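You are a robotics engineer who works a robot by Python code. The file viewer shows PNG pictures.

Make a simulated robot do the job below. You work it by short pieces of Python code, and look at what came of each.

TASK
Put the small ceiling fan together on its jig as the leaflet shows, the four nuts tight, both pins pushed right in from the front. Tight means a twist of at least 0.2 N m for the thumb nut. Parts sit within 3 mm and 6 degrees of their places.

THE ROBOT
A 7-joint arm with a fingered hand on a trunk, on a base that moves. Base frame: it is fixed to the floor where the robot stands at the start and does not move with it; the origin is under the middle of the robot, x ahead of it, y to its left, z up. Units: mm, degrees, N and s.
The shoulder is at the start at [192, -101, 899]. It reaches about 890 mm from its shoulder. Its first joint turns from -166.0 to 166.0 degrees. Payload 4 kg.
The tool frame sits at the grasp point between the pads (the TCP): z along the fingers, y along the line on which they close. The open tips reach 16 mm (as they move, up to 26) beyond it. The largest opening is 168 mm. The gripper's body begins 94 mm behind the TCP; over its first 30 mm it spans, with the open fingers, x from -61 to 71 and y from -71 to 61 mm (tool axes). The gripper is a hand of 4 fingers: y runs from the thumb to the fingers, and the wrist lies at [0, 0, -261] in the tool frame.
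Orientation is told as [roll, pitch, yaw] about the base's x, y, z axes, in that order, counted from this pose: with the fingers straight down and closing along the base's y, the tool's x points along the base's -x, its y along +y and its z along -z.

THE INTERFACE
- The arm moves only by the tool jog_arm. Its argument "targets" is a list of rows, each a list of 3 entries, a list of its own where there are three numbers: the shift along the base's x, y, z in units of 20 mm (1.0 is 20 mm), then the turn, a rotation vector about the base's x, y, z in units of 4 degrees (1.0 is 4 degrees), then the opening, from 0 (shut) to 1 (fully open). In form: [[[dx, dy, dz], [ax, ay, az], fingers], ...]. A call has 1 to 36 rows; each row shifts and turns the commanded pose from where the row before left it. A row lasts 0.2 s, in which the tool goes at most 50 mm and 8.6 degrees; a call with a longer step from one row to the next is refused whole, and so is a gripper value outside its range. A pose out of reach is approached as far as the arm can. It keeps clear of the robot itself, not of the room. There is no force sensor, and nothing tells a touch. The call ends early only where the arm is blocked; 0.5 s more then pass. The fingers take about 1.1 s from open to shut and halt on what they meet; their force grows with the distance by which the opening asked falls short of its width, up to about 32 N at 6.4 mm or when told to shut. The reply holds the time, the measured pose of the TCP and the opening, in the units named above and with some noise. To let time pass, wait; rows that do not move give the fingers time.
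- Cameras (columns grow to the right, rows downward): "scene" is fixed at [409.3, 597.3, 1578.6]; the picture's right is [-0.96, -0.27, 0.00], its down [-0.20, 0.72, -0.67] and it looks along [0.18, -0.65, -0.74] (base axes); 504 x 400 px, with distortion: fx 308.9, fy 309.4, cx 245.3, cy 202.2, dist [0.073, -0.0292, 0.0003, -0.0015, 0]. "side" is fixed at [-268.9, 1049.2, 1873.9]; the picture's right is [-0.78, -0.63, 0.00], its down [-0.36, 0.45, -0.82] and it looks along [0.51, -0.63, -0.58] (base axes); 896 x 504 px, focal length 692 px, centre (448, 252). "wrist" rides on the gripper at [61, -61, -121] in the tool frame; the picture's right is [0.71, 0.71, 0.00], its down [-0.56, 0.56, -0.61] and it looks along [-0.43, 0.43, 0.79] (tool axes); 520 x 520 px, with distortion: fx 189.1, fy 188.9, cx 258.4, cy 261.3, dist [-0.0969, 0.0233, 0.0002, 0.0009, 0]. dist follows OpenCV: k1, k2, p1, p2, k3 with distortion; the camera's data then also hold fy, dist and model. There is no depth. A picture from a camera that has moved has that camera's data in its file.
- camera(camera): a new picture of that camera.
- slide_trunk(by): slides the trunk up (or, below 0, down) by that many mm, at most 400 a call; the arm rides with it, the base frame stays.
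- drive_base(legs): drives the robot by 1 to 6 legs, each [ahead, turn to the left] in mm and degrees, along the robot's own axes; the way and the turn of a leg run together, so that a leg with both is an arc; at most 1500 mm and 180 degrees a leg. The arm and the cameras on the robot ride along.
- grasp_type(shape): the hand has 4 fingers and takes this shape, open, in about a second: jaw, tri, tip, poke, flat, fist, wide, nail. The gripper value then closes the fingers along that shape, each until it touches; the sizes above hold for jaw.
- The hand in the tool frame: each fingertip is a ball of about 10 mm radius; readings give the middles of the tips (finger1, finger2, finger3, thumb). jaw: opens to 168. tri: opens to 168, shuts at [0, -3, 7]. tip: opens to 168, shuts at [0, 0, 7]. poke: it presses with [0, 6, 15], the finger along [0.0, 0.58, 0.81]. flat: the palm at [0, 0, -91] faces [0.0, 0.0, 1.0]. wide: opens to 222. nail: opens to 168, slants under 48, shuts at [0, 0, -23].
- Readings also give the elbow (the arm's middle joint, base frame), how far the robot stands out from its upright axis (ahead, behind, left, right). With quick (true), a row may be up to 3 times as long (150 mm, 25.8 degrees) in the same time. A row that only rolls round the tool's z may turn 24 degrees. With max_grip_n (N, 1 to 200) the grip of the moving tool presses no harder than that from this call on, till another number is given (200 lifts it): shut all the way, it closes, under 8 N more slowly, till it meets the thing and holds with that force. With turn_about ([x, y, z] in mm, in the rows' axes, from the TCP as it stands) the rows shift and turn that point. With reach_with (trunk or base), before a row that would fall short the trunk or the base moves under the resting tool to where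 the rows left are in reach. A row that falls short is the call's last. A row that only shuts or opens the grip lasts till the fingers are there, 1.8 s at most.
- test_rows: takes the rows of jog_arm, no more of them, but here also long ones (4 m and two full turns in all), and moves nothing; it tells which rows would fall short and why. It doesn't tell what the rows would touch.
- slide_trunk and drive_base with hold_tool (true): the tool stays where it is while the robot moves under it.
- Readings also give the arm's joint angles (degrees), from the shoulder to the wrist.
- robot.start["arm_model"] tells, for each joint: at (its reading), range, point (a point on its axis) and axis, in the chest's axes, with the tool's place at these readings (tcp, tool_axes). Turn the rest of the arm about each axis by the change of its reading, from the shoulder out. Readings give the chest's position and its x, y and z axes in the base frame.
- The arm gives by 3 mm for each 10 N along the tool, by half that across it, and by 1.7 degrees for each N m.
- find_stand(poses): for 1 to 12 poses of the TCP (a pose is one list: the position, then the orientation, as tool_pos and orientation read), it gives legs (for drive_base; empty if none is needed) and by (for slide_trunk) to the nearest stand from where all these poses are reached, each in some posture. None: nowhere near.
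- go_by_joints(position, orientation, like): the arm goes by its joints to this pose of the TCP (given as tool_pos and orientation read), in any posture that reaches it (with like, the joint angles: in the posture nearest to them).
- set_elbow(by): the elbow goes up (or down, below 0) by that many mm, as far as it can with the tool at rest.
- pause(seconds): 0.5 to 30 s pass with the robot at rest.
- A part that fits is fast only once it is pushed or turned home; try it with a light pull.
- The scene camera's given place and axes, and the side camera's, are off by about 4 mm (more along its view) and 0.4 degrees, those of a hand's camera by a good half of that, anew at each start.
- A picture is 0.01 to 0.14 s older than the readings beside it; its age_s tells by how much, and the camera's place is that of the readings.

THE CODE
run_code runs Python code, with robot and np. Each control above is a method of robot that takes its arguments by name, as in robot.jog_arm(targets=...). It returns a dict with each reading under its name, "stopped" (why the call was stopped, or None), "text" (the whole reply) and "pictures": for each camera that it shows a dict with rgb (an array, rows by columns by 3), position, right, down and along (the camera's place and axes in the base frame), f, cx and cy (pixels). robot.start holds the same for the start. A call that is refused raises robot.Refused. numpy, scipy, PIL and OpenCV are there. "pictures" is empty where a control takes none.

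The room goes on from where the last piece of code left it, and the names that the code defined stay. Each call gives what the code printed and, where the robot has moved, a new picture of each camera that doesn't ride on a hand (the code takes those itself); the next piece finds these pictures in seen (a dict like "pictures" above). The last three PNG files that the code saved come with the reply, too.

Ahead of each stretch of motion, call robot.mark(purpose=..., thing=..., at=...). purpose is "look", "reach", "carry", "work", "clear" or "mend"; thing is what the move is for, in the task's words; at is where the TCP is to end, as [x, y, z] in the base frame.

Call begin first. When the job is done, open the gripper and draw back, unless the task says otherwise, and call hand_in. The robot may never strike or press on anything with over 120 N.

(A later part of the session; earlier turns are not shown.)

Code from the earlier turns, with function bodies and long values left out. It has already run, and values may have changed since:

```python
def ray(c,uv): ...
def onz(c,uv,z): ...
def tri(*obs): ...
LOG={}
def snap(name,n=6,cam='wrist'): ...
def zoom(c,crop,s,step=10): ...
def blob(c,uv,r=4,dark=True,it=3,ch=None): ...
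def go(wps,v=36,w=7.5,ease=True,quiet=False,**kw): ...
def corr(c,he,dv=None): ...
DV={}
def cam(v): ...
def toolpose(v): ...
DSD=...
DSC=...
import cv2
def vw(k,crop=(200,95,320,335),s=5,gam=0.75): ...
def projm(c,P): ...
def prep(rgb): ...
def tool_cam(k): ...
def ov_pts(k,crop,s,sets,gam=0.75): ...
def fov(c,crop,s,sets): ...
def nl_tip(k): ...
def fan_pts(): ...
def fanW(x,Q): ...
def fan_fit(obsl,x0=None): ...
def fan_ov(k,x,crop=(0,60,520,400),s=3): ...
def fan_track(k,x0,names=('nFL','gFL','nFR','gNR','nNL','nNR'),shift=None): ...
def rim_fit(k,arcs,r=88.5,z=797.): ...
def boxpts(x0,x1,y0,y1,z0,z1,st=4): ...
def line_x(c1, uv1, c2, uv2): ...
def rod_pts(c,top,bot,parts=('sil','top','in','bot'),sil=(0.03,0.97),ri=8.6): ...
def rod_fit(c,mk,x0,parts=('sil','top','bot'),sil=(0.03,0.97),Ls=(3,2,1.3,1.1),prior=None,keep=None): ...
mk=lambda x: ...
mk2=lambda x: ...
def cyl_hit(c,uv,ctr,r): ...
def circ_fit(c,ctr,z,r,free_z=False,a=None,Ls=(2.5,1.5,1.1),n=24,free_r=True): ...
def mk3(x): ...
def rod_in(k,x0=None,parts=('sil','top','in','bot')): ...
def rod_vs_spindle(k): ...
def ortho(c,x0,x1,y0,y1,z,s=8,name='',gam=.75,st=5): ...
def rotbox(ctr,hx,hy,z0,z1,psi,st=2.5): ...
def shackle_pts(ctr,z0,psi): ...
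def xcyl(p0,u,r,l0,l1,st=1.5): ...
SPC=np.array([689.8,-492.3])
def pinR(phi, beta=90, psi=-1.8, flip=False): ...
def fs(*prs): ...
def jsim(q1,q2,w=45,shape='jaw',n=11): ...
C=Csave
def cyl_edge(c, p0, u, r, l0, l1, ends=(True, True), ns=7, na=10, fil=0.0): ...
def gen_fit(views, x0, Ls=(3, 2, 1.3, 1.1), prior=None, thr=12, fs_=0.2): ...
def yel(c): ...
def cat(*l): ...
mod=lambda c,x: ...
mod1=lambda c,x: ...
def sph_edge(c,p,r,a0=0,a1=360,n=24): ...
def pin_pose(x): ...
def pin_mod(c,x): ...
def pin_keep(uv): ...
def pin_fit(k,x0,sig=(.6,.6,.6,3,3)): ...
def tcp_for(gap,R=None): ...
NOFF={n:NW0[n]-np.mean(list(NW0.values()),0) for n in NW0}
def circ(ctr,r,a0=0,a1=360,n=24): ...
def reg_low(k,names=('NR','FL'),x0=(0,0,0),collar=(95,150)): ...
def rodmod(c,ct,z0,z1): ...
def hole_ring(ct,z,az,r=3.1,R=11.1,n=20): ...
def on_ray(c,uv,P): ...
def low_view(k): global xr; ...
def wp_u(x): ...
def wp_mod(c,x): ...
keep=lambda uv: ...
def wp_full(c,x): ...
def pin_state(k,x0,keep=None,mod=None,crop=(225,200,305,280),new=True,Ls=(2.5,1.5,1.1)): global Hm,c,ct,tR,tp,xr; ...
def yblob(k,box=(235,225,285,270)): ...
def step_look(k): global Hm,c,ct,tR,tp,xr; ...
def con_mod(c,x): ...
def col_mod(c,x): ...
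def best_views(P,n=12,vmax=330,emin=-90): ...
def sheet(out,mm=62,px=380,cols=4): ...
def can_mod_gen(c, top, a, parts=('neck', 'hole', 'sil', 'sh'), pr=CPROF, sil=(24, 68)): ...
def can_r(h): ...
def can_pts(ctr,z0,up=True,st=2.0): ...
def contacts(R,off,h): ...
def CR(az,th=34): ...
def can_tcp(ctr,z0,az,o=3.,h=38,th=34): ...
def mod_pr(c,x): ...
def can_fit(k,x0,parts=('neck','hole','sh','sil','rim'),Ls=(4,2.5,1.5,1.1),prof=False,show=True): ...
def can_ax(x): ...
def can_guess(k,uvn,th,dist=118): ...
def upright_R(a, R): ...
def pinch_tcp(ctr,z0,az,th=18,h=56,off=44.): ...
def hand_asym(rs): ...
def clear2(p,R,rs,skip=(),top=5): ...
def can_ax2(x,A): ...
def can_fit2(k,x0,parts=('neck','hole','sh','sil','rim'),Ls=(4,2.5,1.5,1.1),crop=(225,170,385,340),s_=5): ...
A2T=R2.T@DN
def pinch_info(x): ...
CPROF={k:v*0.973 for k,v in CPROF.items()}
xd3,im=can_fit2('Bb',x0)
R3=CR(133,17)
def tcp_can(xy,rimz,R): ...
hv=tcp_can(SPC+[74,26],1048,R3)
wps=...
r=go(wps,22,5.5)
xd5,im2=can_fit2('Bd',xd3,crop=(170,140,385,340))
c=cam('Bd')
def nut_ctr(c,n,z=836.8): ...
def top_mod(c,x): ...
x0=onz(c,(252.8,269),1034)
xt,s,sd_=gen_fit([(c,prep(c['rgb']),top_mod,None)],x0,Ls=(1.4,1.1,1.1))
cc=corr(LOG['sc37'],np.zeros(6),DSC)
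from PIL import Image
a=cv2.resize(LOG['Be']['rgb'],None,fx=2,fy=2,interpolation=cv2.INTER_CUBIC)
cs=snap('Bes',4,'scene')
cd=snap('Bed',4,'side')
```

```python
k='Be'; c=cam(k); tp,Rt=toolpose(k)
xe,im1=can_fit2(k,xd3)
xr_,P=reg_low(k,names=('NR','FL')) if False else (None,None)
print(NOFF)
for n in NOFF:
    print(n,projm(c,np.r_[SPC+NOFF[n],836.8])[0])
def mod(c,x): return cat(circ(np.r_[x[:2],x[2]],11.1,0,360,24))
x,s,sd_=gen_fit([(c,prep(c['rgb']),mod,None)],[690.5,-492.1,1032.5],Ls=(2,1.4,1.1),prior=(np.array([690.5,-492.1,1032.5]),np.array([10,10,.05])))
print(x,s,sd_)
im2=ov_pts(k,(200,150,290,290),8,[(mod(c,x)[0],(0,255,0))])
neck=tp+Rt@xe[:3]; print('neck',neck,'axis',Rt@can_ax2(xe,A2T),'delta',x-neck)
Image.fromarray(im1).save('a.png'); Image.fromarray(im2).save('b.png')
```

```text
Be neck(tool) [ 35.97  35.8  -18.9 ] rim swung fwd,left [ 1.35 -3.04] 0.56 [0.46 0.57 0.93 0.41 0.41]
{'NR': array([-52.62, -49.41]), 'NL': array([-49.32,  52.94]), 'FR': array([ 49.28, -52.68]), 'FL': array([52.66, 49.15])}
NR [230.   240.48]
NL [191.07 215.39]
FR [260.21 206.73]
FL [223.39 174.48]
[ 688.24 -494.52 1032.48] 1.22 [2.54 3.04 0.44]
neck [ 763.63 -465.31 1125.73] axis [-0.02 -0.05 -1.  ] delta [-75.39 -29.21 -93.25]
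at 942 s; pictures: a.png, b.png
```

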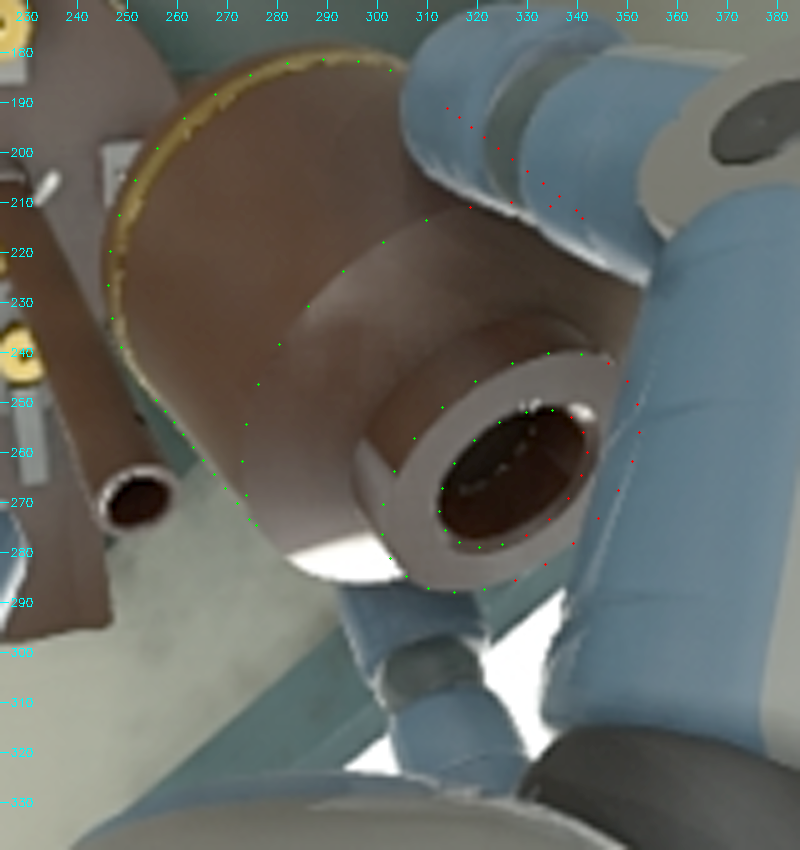

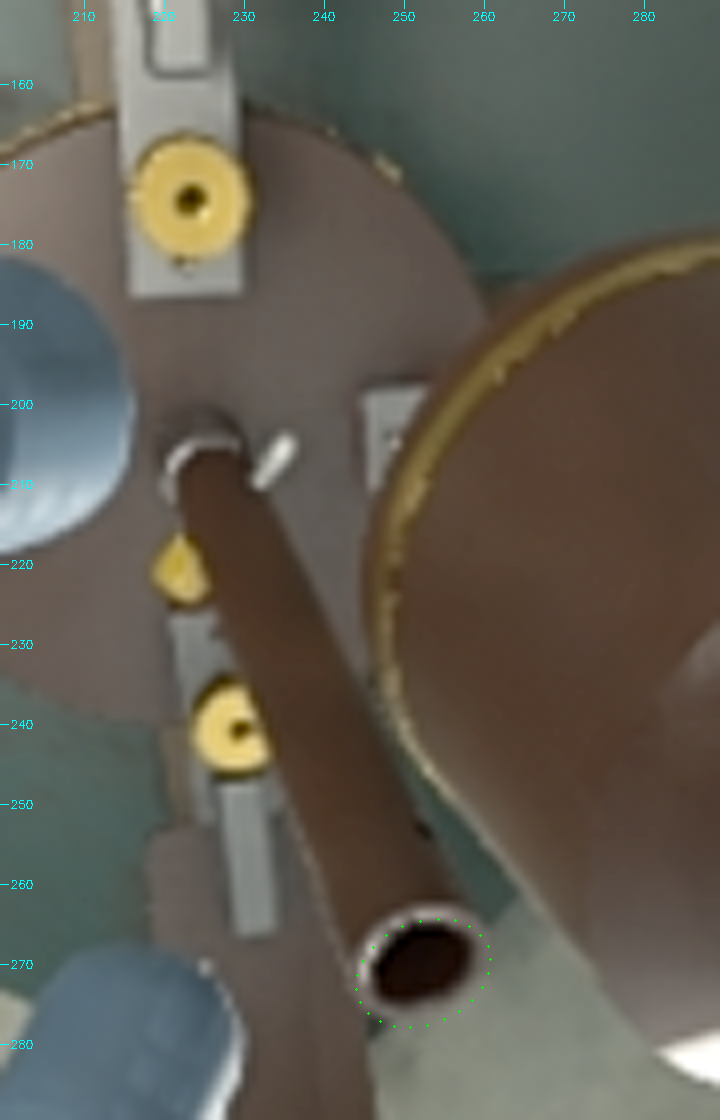

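```python
for k in ['Bd','Be']:
    c=cam(k); tp,Rt=toolpose(k)
    uv=blob(c,np.array([252.2,269.5]),9,it=4) if False else None
    def mod(c,x): return cat(circ(np.r_[x[:2],1032.5],x[2],0,360,24),circ(np.r_[x[:2],1032.5],x[3],0,360,24))
    p0=onz(c,[252.2,269.5],1032.5)
    x,s,sd_=gen_fit([(c,prep(c['rgb']),mod,None)],[p0[0],p0[1],10.2,8.0],Ls=(1.2,1.0,0.9))
    neck=tp+Rt@xd3[:3]
    print(k,p0,x,s,sd_,'neck',neck,'delta',x[:2]-neck[:2],'FL',onz(c,nut_ctr(c,'FL'),836.8)[:2]-NOFF['FL'],'cam',c['position'])
ax=np.r_[x[:2],1032.5]
d=c['position'][:2]-SPC; e=np.array([-d[1],d[0],0])/np.linalg.norm(d)
sil=np.array([np.r_[SPC,z]+(z-815)/217.5*np.r_[x[:2]-SPC,0]+sg*11.1*e for z in range(830,1033,10) for sg in(1,-1)])
im2=ov_pts(k,(200,190,290,290),10,[(mod(c,x)[0],(0,255,0)),(sil,(255,0,0))])
tc=tool_cam(k); P=can_mod_gen(tc,xd3[:3],can_ax2(xd3,A2T),('neck','hole','sh','sil','rim'),CPROF)[0]
Image.fromarray(fov(tc,(225,170,385,340),6,[(P,(0,255,0))])).save('a.png'); Image.fromarray(im2).save('b.png')
```

```text
Bd [ 689.92 -492.29 1032.5 ] [ 689.76 -493.06    8.56    8.53] 0.14 [0.06 0.05 0.05 0.05] neck [ 763.55 -465.35 1125.64] delta [-73.8 -27.7] FL [ 689.69 -492.09] cam [ 772.62 -352.49 1209.44]
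Be [ 690.26 -492.19 1032.5 ] [ 689.52 -493.      8.64    8.6 ] 0.13 [0.05 0.06 0.05 0.05] neck [ 763.68 -465.53 1125.16] delta [-74.16 -27.47] FL [ 689.75 -492.19] cam [ 772.69 -352.63 1208.92]
at 942 s; pictures: a.png, b.png
```

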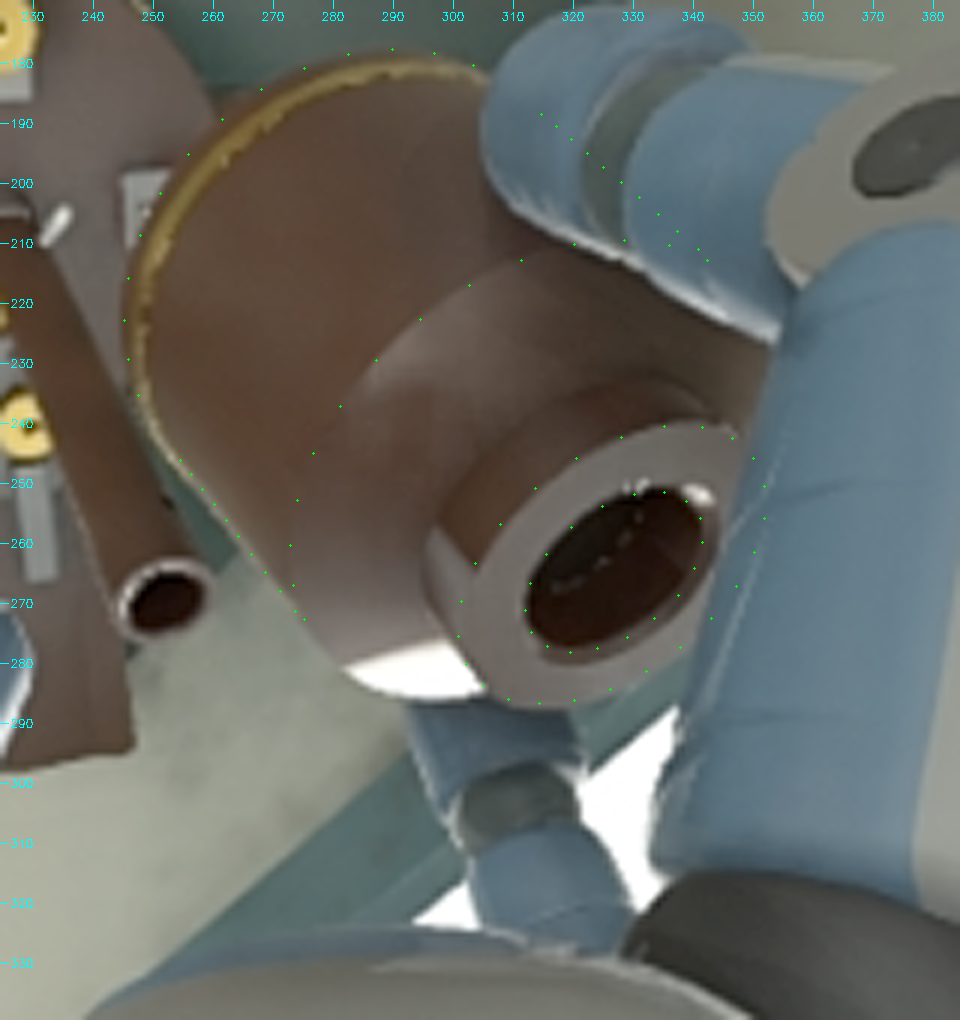

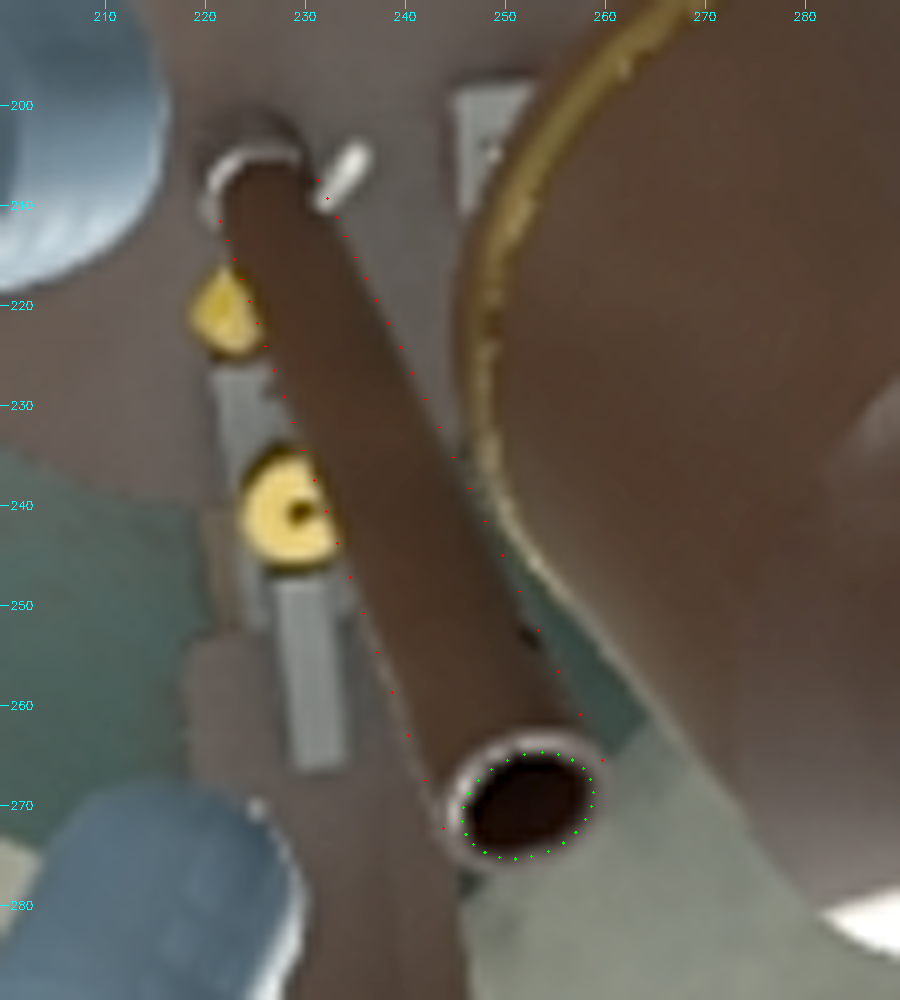

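```python
p1=C['p']+np.array([-73.8,-27.1,0]); p2=p1+np.array([0,0,-80.2])
robot.mark(purpose='carry',thing='lower canopy',at=[660.3,-460.8,854.3])
r=go([dict(p=p1+np.array([10,3.7,0])),dict(p=p1+np.array([0,0,-14])),dict(p=p2,v=18)],v=22,w=6)
snap('Bf',8); DV['Bf']=np.zeros(6)
k='Bf'; c=cam(k); tp,Rt=toolpose(k); print(tp, 'neck',tp+Rt@xd3[:3])
tc=tool_cam(k); P=can_mod_gen(tc,xd3[:3],can_ax2(xd3,A2T),('neck','hole','sh','sil','rim'),CPROF)[0]
Image.fromarray(fov(tc,(190,110,385,340),4,[(P,(0,255,0))])).save('a.png')
Image.fromarray(vw(k,(295,235,355,295),14,0.55)).save('b.png')
```

```text
t 944.2 pos [659.7, -462.3, 1013.6] ori [12.0, 12.0, 179.5] err [-0.77 -0.36  0.54] [ 0.19 -0.07  0.26] w 91.5 q [41.3, -27.6, -4.0, 119.6, 12.8, 48.7, 64.7] cz 1089.6
[ 658.71 -463.07 1014.43] neck [ 688.22 -494.58 1046.84]
at 944 s; pictures: scene, side, a.png, b.png
```

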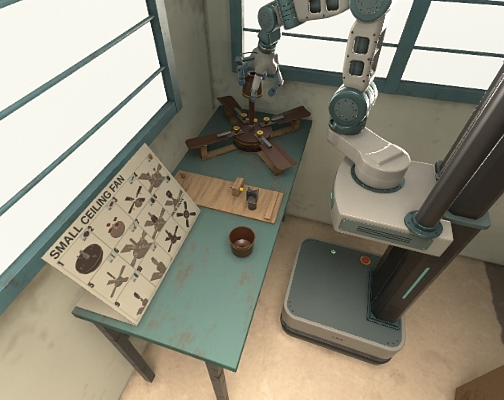

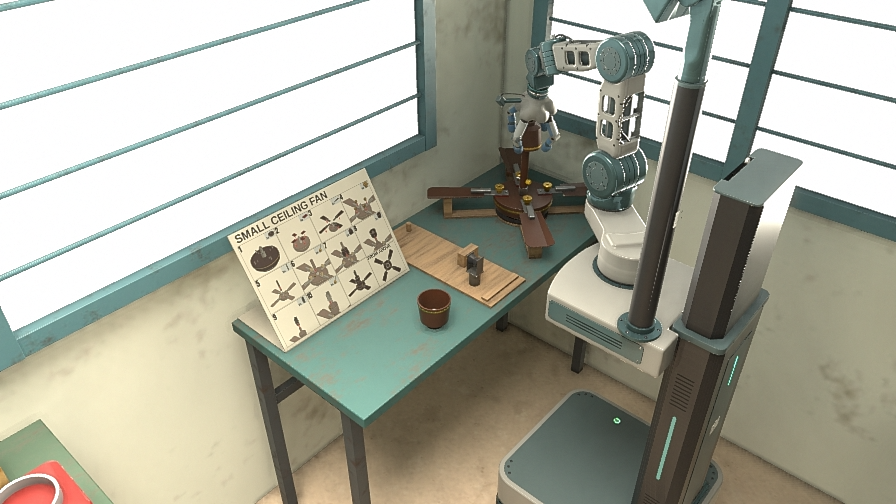

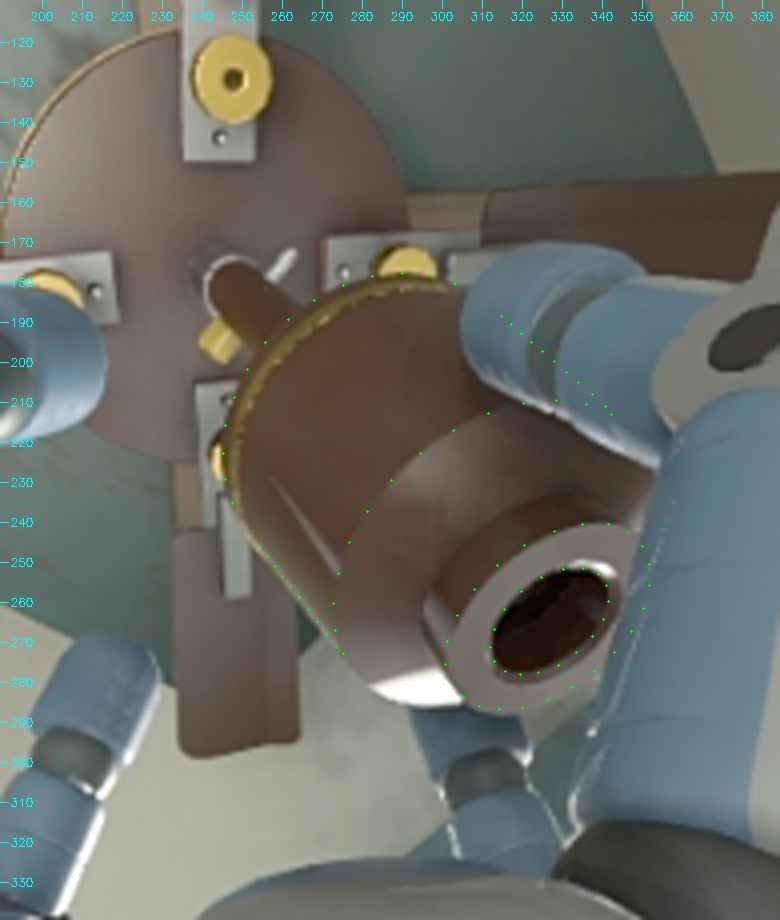

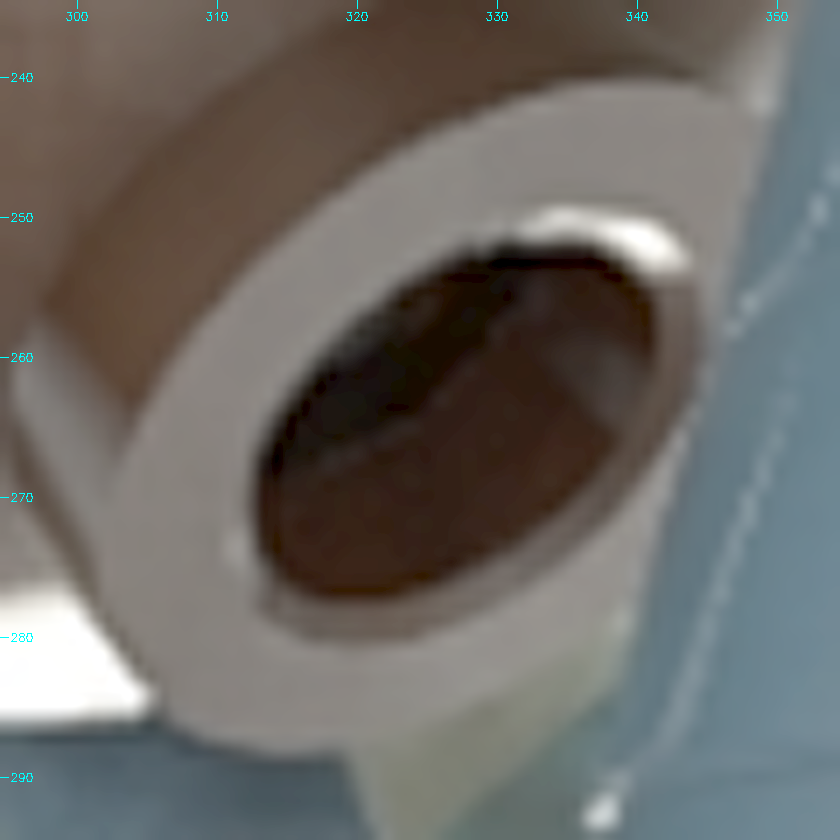

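```python
k='Bf'; c=cam(k)
x,P=reg_low(k,names=('FL',),x0=(0,0,0))
print('FL',onz(c,nut_ctr(c,'FL'),836.8)[:2]-NOFF['FL'])
# posts: inner posts at r~? show overlay
def rod_sil(c,ctr0,ctr1,z0,z1,n=10,r=11.1):
    d=c['position'][:2]-ctr0; D=np.linalg.norm(d); f=d/D; e=np.array([-f[1],f[0]]); ph=np.arccos(r/D); P=[];T=[]
    for sg in(1,-1):
        for z in np.linspace(z0,z1,n):
            u=(z-815)/218; P.append(np.r_[ctr0*(1-u)+ctr1*u+r*(np.cos(ph)*f+sg*np.sin(ph)*e),z]); T.append([0,0,1.])
    return np.array(P),np.array(T)
top=np.array([689.9,-492.5,1033.2])
Image.fromarray(ov_pts(k,(195,110,305,220),9,[(P,(0,255,0)),(rod_sil(c,SPC,SPC,825,880)[0],(255,0,0)),(circ(np.r_[SPC,809],90,0,360,72)[0],(0,255,255))])).save('a.png')
g=LOG[k]['rgb'].astype(float); cc=dict(c); cc['rgb']=np.clip(g*3.2,0,255).astype('uint8')
Image.fromarray(fov(cc,(300,240,350,290),18,[(circ(top,11.1,0,360,48)[0],(0,255,0)),(circ(top,8.6,0,360,48)[0],(255,255,0))])).save('b.png')
```

```text
reg [-1.38  0.78  3.7 ] 0.17 [0.38 0.54 2.21]
FL [ 689.06 -491.89]
at 944 s; pictures: a.png, b.png
```

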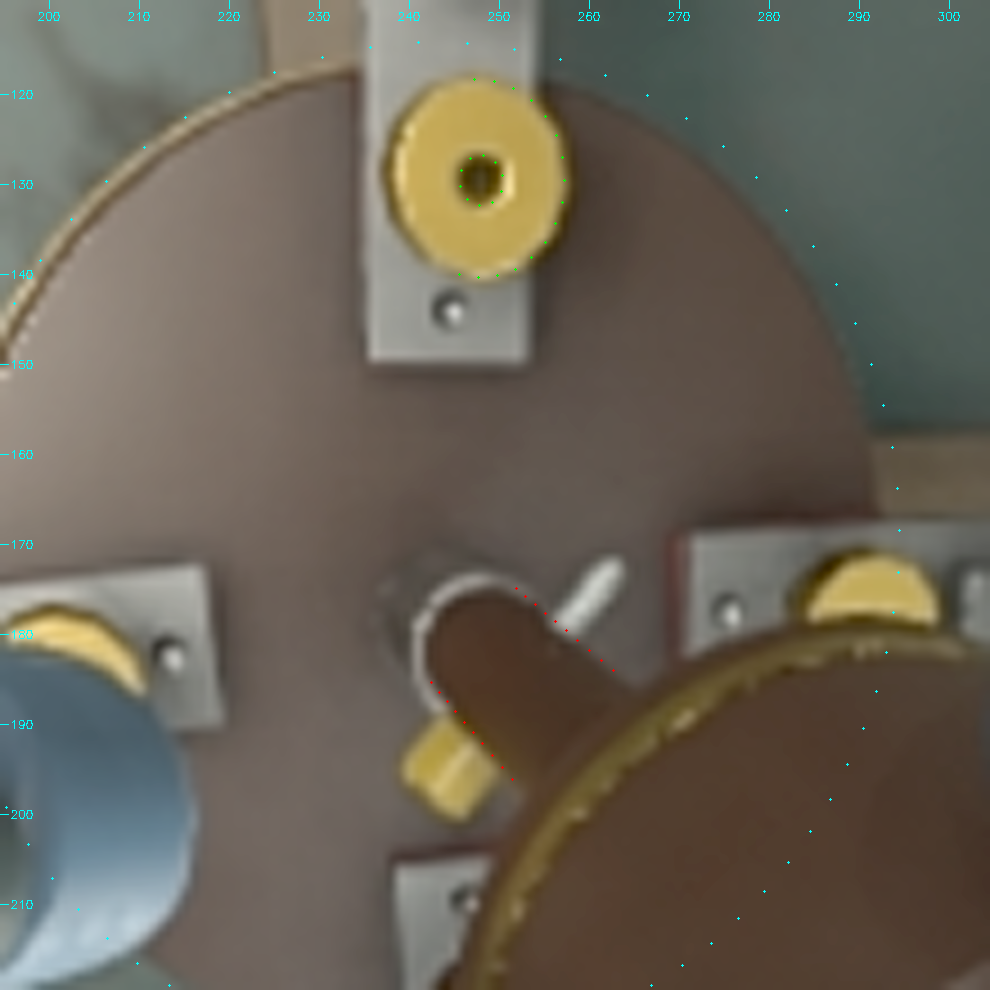

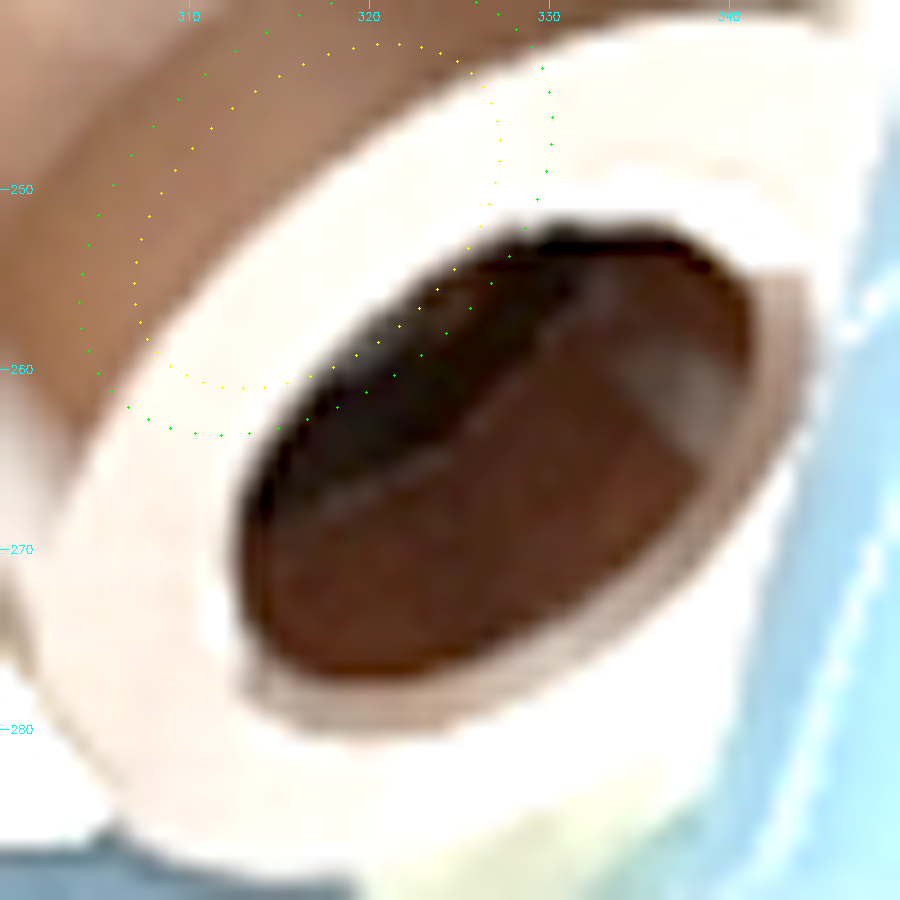

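```python
def bore_look(k,top=np.array([689.9,-492.5,1033.2])):
    snap(k,10); DV[k]=np.zeros(6); c=cam(k); tp,Rt=toolpose(k)
    fl=onz(c,nut_ctr(c,'FL'),836.8)[:2]-NOFF['FL']; t=top+np.r_[fl-np.array([689.7,-492.15]),0]
    xc,s,_=gen_fit([(tool_cam(k),prep(c['rgb']),lambda c_,x:can_mod_gen(c_,x[:3],can_ax2(x,A2T),('neck','sh','sil','rim'),CPROF),lambda uv:((uv[:,0]<340)&~((uv[:,0]>303)&(uv[:,1]<226))).astype(float))],xd3,Ls=(1.5,1.2,1.0))
    neck=tp+Rt@xd3[:3]; print('can',xc,s,'neck',neck,'rodtop',t,'delta',t-neck)
    g=LOG[k]['rgb'].astype(float); cc=dict(c); cc['rgb']=np.clip(g*2.2,0,255).astype('uint8')
    ax=Rt@can_ax2(xd3,A2T)
    Image.fromarray(fov(cc,(300,240,350,290),18,[(circ(t,11.1,0,360,48)[0],(0,255,0)),(circ(t,8.6,0,360,48)[0],(255,255,0)),(circ(neck,11.8,0,360,48)[0],(255,0,0)),(circ(neck+8*ax,11.8,0,360,48)[0],(0,200,255))])).save('b.png')
    tc=tool_cam(k); P=can_mod_gen(tc,xd3[:3],can_ax2(xd3,A2T),('neck','hole','sh','sil','rim'),CPROF)[0]
    Image.fromarray(fov(tc,(190,110,385,340),4,[(P,(0,255,0))])).save('a.png')
r=go(dict(d=[1.2,2.4,-4.0]),v=10)
bore_look('Bg')
```

```text
t 947.0 pos [660.8, -461.4, 1012.8] ori [12.2, 12.5, 179.3] err [-0.87 -1.86  3.74] [-0.01 -0.57  0.02] w 91.1 q [41.0, -27.7, -3.9, 120.1, 12.9, 48.0, 65.3] cz 1089.6
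can [ 36.07  35.84 -21.51  -0.46   0.52] 0.43 neck [ 690.03 -492.02 1045.51] rodtop [ 689.83 -491.85 1033.2 ] delta [ -0.2    0.17 -12.31]
at 947 s; pictures: scene, side, b.png, a.png
```

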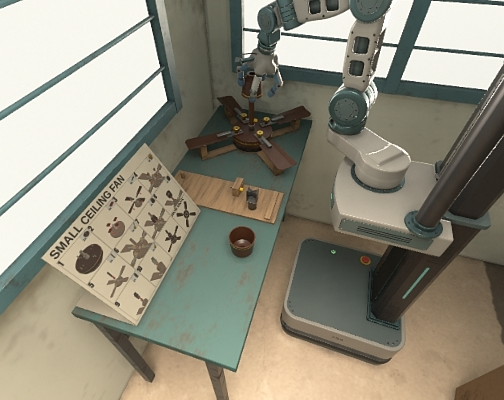

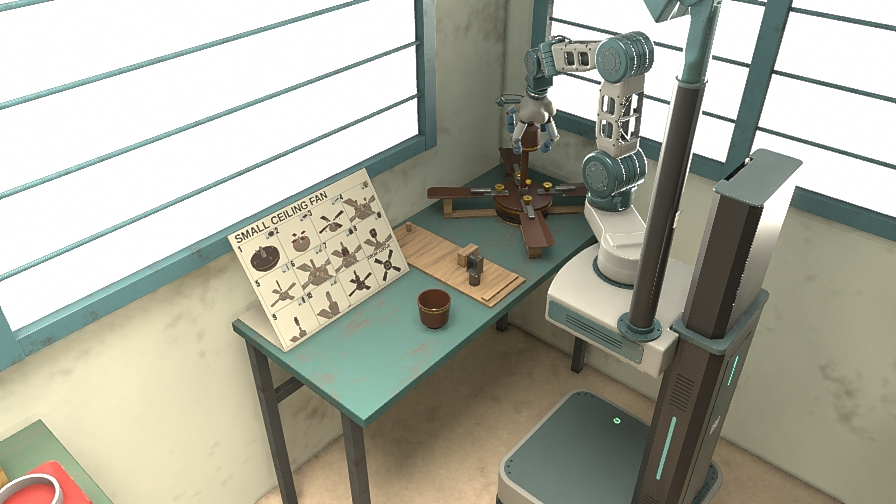

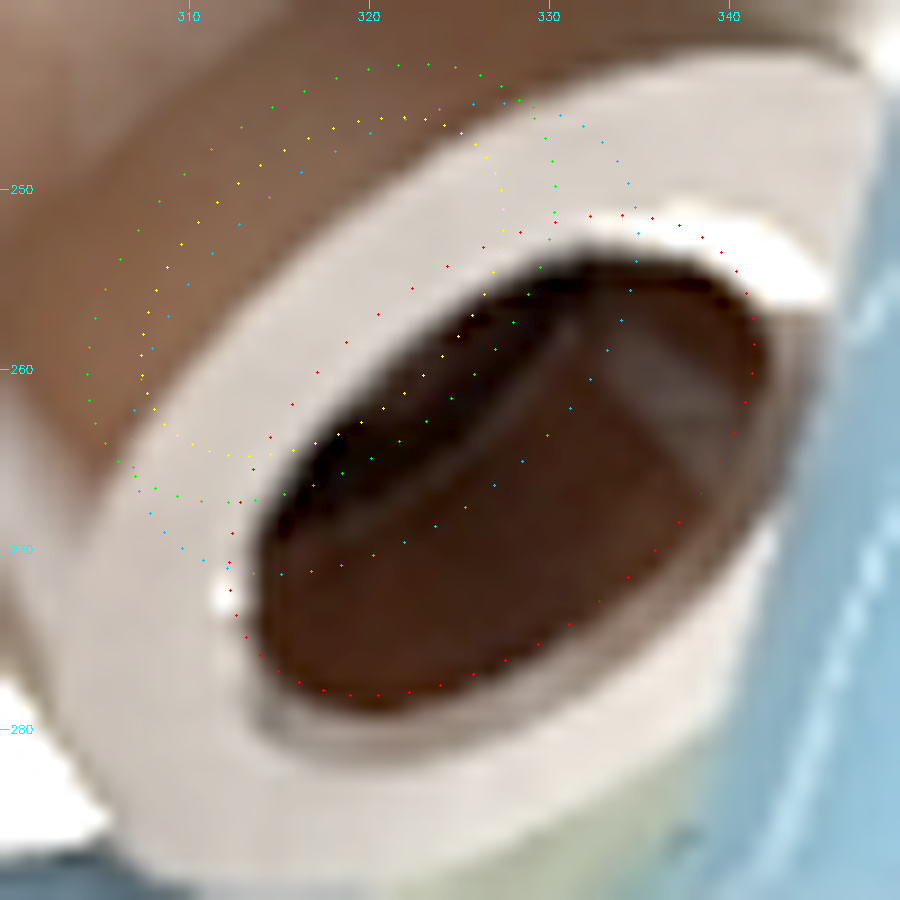

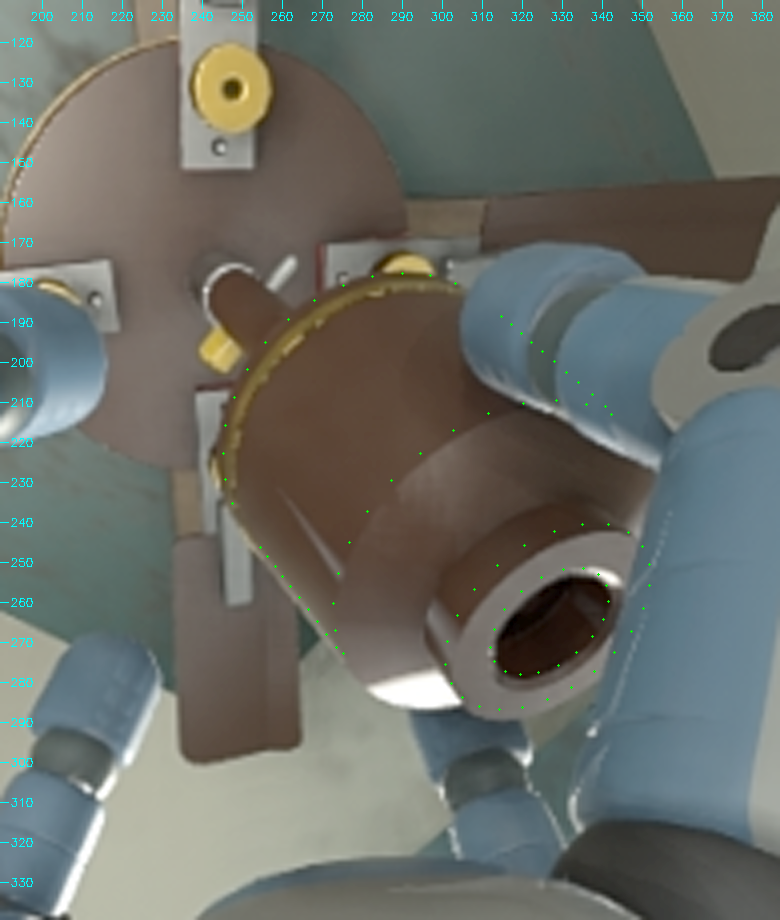

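```python
keepc=lambda uv:((uv[:,0]<340)&~((uv[:,0]>303)&(uv[:,1]<226))).astype(float)
def canx(k,x0=None,parts=('neck','sh','sil','rim'),Ls=(1.5,1.2,1.0)):
    c=cam(k); x,s,sd=gen_fit([(tool_cam(k),prep(c['rgb']),lambda c_,x:can_mod_gen(c_,x[:3],can_ax2(x,A2T),parts,CPROF),keepc)],xd3 if x0 is None else x0,Ls=Ls); return x,s
XS={}
for k in ['Bd','Be','Bf','Bg']:
    x,s=canx(k); x,s=canx(k,x); XS[k]=x; tp,Rt=toolpose(k); print(k,x,s,'neck',tp+Rt@x[:3],'ax',Rt@can_ax2(x,A2T), 'ft',np.array(LOG[k]['read']['fingertips'])[:2].tolist())
ims=[]
for k in ['Be','Bf','Bg']:
    g=LOG[k]['rgb'].astype(float); cc=dict(LOG[k]); cc['rgb']=np.clip(g*4,0,255).astype('uint8'); ims.append(zoom(cc,(308,246,346,284),14,10))
Image.fromarray(np.hstack(ims)).save('a.png')
# flow between Bf and Bg of far features
g0=cv2.cvtColor(LOG['Bf']['rgb'],cv2.COLOR_RGB2GRAY); g1=cv2.cvtColor(LOG['Bg']['rgb'],cv2.COLOR_RGB2GRAY)
print([k for k in LOG if k.startswith('A') or k.startswith('B')])
```

```text
Bd [ 36.41  35.1  -20.06   0.35  -1.11] 0.44 neck [ 763.73 -464.2  1127.26] ax [-0.01 -0.01 -1.  ] ft [[60.7, 0.1, 6.7], [-0.5, 62.2, 7.0]]
Be [ 36.45  35.09 -20.11   0.34  -1.13] 0.44 neck [ 763.89 -464.36 1126.83] ax [-0.01 -0.02 -1.  ] ft [[60.7, 0.1, 6.7], [-0.5, 62.2, 7.0]]
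Bf [ 36.4   34.85 -20.83   0.67  -0.84] 0.32 neck [ 688.24 -493.03 1049.14] ax [-0.   -0.02 -1.  ] ft [[60.7, 0.1, 6.7], [-0.5, 62.2, 7.0]]
Bg [ 36.16  35.88 -21.48  -0.61   0.44] 0.4 neck [ 689.61 -491.32 1048.58] ax [ 0.01  0.01 -1.  ] ft [[61.2, 0.6, 6.1], [-0.5, 62.2, 7.0]]
['A0', 'A1', 'A2', 'A3', 'A4', 'A5', 'A6', 'A7', 'A8', 'A9', 'Aa', 'Ab', 'Ac', 'Ad', 'Ae', 'Af', 'Ag', 'Ah', 'Ai', 'Aj', 'Ak', 'Al', 'Am', 'An', 'Ao', 'Ap', 'Aq', 'Ar', 'As', 'At', 'Au', 'Av', 'Aw', 'Ax', 'Ay', 'Az', 'B0', 'B1', 'B2', 'B3', 'B4', 'B5', 'B6', 'B7', 'B8', 'B9', 'Ba', 'Bb', 'Bc', 'Bd', 'Be', 'Bes', 'Bed', 'Bf', 'Bg']
at 947 s; pictures: a.png
```

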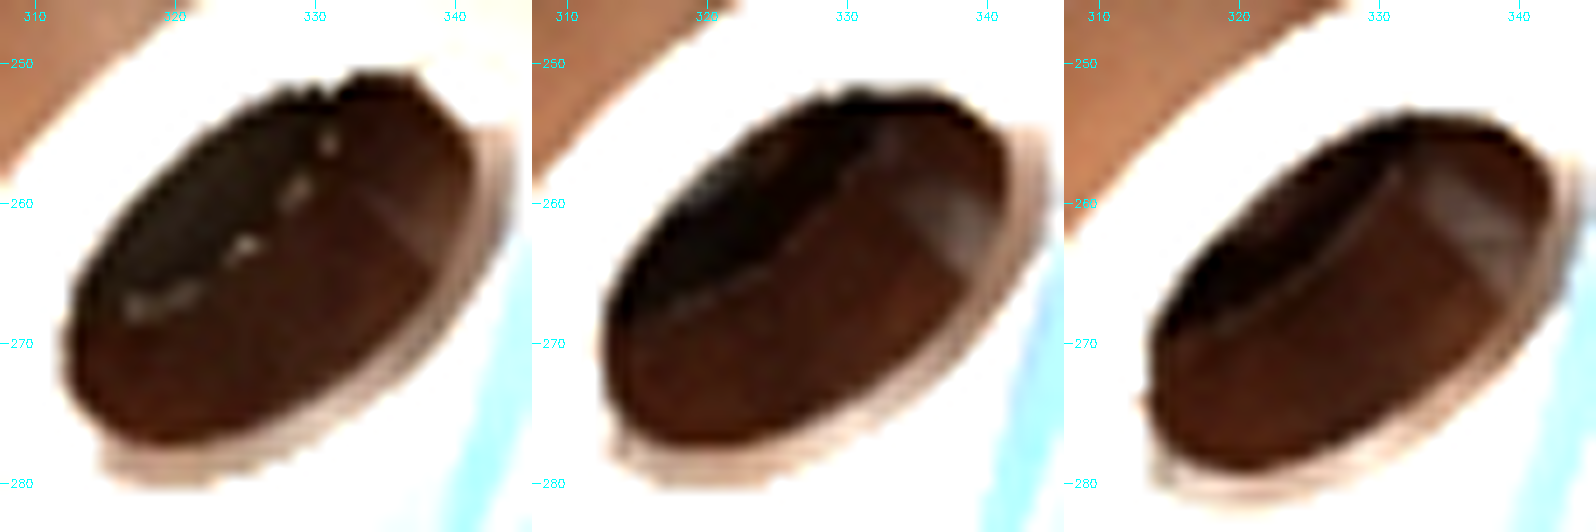

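```python
def can_frame(k,x):
    tp,Rt=toolpose(k); return tp+Rt@x[:3],Rt@can_ax2(x,A2T)
k='Be'; c=cam(k); n,a=can_frame(k,XS[k])
for uv in [(325,263),(329,259),(331,255.6),(320.5,266),(317.3,267.3)]:
    v=ray(c,uv)[0]; o=c['position']-n; vp=v-a*(v@a); op=o-a*(o@a)
    for r in (11.8,12.4):
        A=vp@vp;B=2*vp@op;Cc=op@op-r*r; t=(-B+np.sqrt(B*B-4*A*Cc))/2/A; print(uv,r,round(float((o+t*v)@a),1),end=' | ')
    print()
ims=[]
for k,gain in [('Be',1),('Be',5),('Bf',5),('Bg',5)]:
    c=dict(cam(k)); n,a=can_frame(k,XS[k]); d=0 if gain==1 else 15.3; o=n+d*a
    c['rgb']=np.clip(c['rgb'].astype(float)*gain,0,255).astype('uint8')
    s=10; xs=np.arange(-22,22,1/s); X,Y=np.meshgrid(xs,-xs); P=np.c_[o[0]+X.ravel(),o[1]+Y.ravel(),np.full(X.size,o[2])]
    uv=projm(c,P).astype('float32').reshape(X.shape+(2,)); im=cv2.remap(c['rgb'],uv[...,0],uv[...,1],cv2.INTER_CUBIC)
    for r,col in ([(11.8,(0,255,0)),(13.2,(255,0,0)),(20.4,(0,255,0))] if gain==1 else [(11.1,(0,255,0)),(8.6,(255,255,0))]):
        for t in np.radians(np.arange(0,360,8)): cv2.circle(im,(int(220+s*r*np.cos(t)),int(220-s*r*np.sin(t))),1,col,-1)
    ims.append(im)
Image.fromarray(cv2.resize(np.vstack([np.hstack(ims[:2]),np.hstack(ims[2:])]),None,fx=1.25,fy=1.25)).save('a.png')
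```

```text
(325, 263) 11.8 12.9 | (325, 263) 12.4 13.4 | 
(329, 259) 11.8 12.6 | (329, 259) 12.4 13.1 | 
(331, 255.6) 11.8 12.5 | (331, 255.6) 12.4 13.1 | 
(320.5, 266) 11.8 13.0 | (320.5, 266) 12.4 13.5 | 
(317.3, 267.3) 11.8 13.1 | (317.3, 267.3) 12.4 13.6 |
at 947 s; pictures: a.png
```

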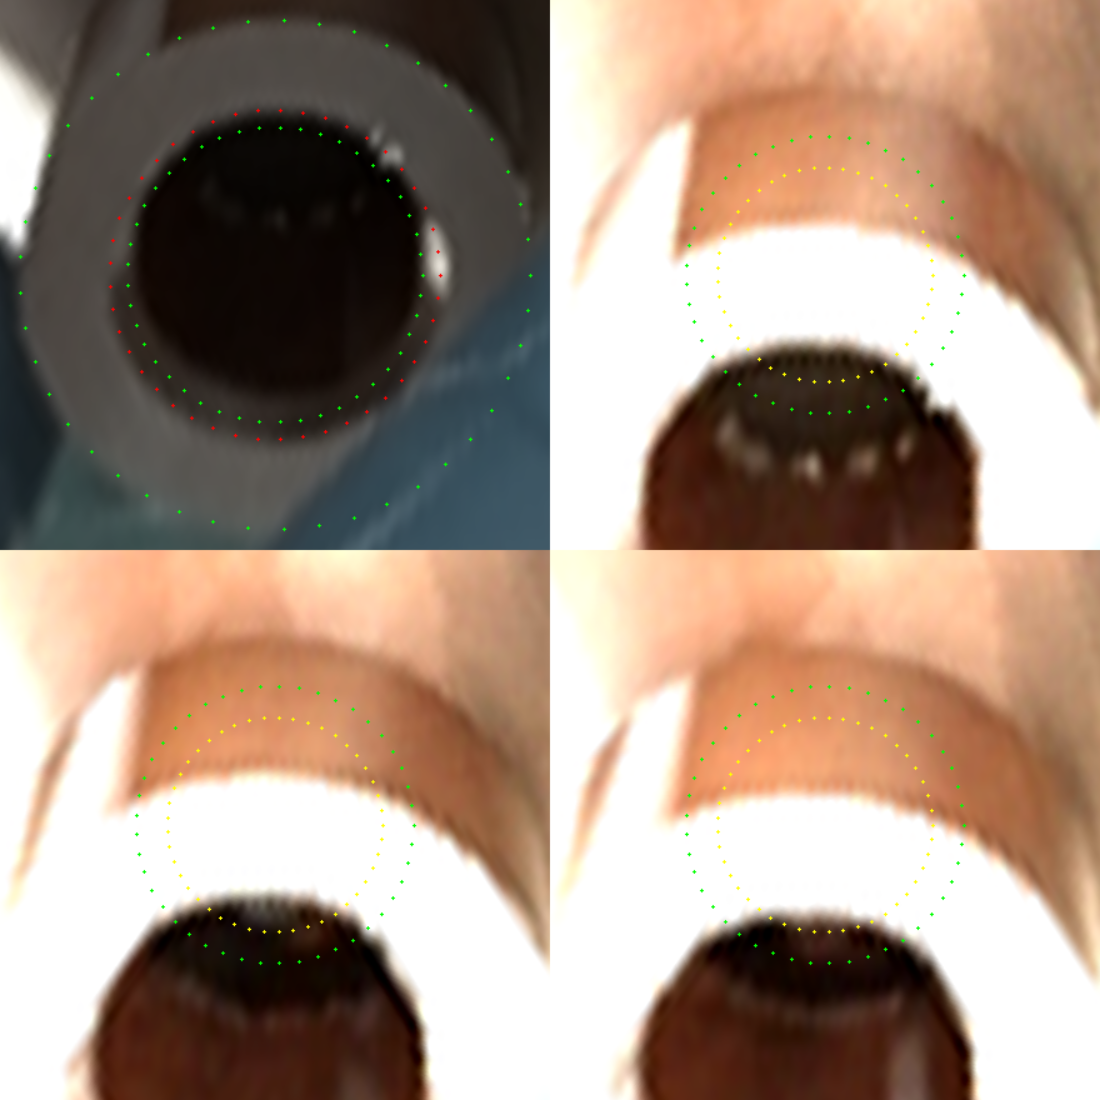

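```python
def bore_look(k,x0,ref=None):
    snap(k,12); DV[k]=np.zeros(6); c=dict(cam(k)); 
    x,s=canx(k,x0,Ls=(2.5,1.5,1.1)); x,s=canx(k,x); XS[k]=x; n,a=can_frame(k,x)
    fl=onz(c,nut_ctr(c,'FL'),836.8)[:2]-NOFF['FL']; t=np.array([690.2,-492.0])+fl-np.array([689.7,-492.15])
    print('can',x,s,'neck',n,'ax',a,'bore',n+14*a,'rodtop',t,'delta',t-(n+14*a)[:2])
    ims=[]
    for kk in ([ref] if ref else [])+[k]:
      for gain,d in [(1.5,0),(6,14.3)]:
        c=dict(cam(kk)); n,a=can_frame(kk,XS[kk]); o=n+d*a
        c['rgb']=np.clip(c['rgb'].astype(float)*gain,0,255).astype('uint8')
        s=12; xs=np.arange(-22,22,1/s); X,Y=np.meshgrid(xs,-xs); P=np.c_[o[0]+X.ravel(),o[1]+Y.ravel(),np.full(X.size,o[2])]
        uv=projm(c,P).astype('float32').reshape(X.shape+(2,)); im=cv2.remap(c['rgb'],uv[...,0],uv[...,1],cv2.INTER_CUBIC)
        for r,col in ([(11.8,(0,255,0)),(13.2,(255,0,0)),(20.4,(0,255,0))] if d==0 else [(11.1,(0,255,0)),(8.6,(255,255,0))]):
            for t in np.radians(np.arange(0,360,8)): cv2.circle(im,(int(264+s*r*np.cos(t)),int(264-s*r*np.sin(t))),1,col,-1)
        ims.append(im)
    Image.fromarray(np.vstack([np.hstack(ims[i:i+2]) for i in range(0,len(ims),2)])).save('a.png')
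    return x
r=go(dict(d=[0,0,4.2]),v=10)
x=bore_look('Bh',XS['Bg'],'Bf')
```

```text
t 949.8 pos [661.8, -460.3, 1013.6] ori [12.1, 12.0, 179.2] err [ 0.13 -0.76  0.34] [ 0.1  -0.07 -0.06] w 91.1 q [40.8, -27.6, -3.7, 119.3, 13.0, 49.0, 65.1] cz 1089.4
can [ 35.94  35.37 -21.16  -0.11   0.23] 0.38 neck [ 691.13 -491.47 1048.62] ax [ 0.  0. -1.] bore [ 691.16 -491.4  1034.62] rodtop [ 691.11 -493.07] delta [-0.05 -1.67]
at 950 s; pictures: scene, side, a.png
```

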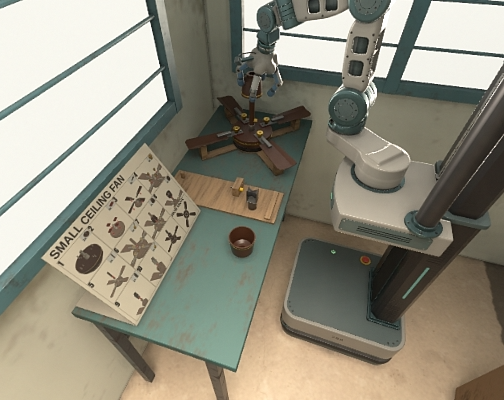

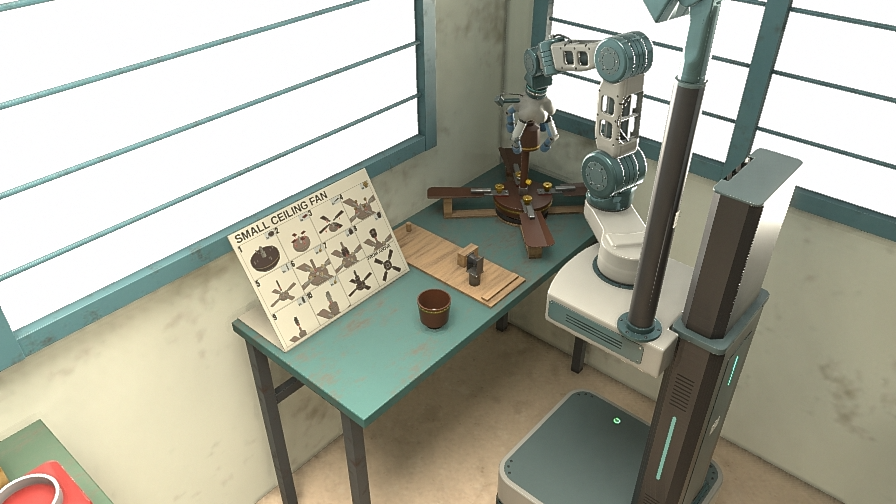

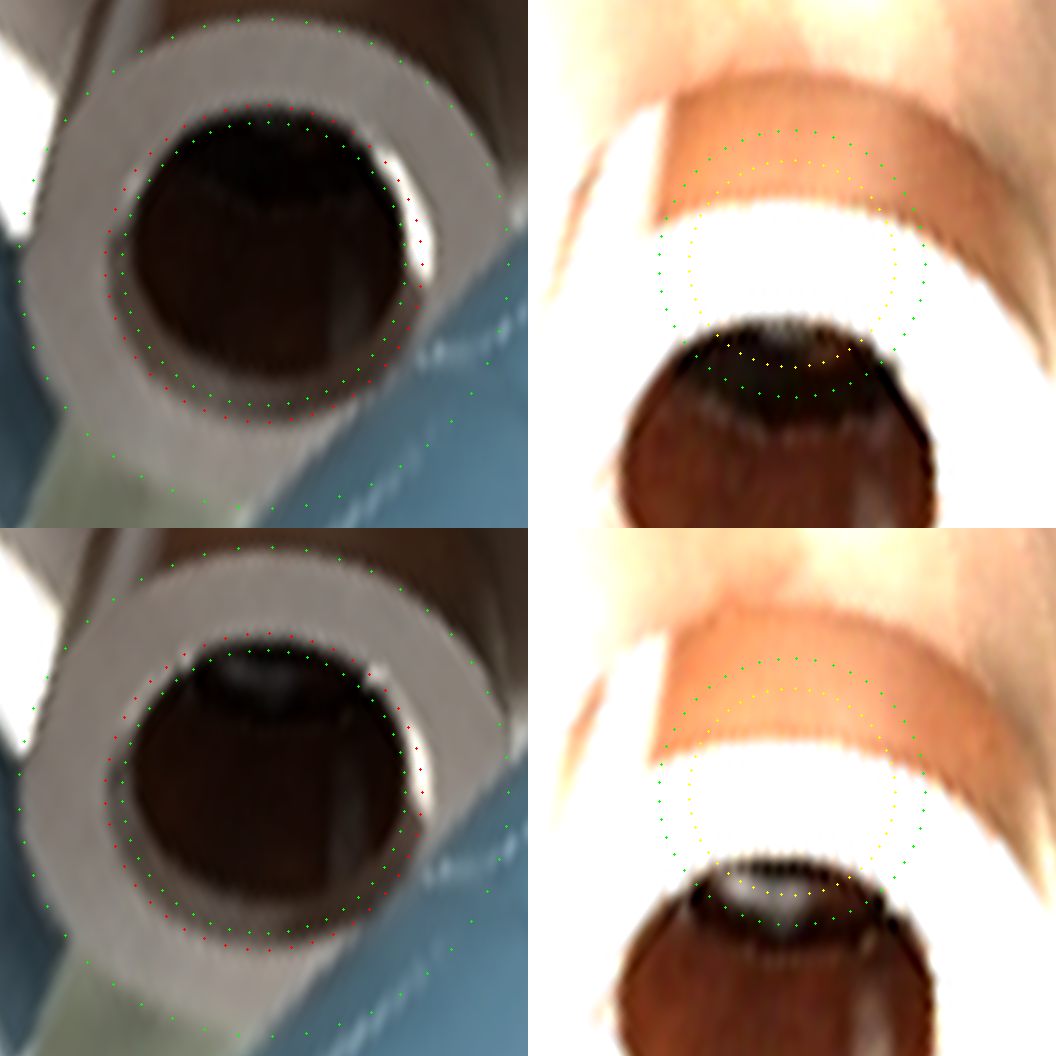

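```python
r=go(dict(d=[0,-0.2,-6]),v=4,ease=False)
x=bore_look('Bi',XS['Bh'],'Bh')
```

```text
t 952.8 pos [661.0, -459.8, 1006.5] ori [12.1, 11.9, 179.2] err [-0.67 -0.06 -0.76] [ 0.1   0.03 -0.06] w 91.1 q [40.9, -27.5, -3.2, 120.2, 12.6, 47.7, 65.4] cz 1089.5
can [ 35.93  35.37 -21.18  -0.04   0.13] 0.34 neck [ 689.26 -491.72 1041.16] ax [-0.    0.01 -1.  ] bore [ 689.24 -491.64 1027.16] rodtop [ 689.6  -492.17] delta [ 0.36 -0.54]
at 953 s; pictures: scene, side, a.png
```

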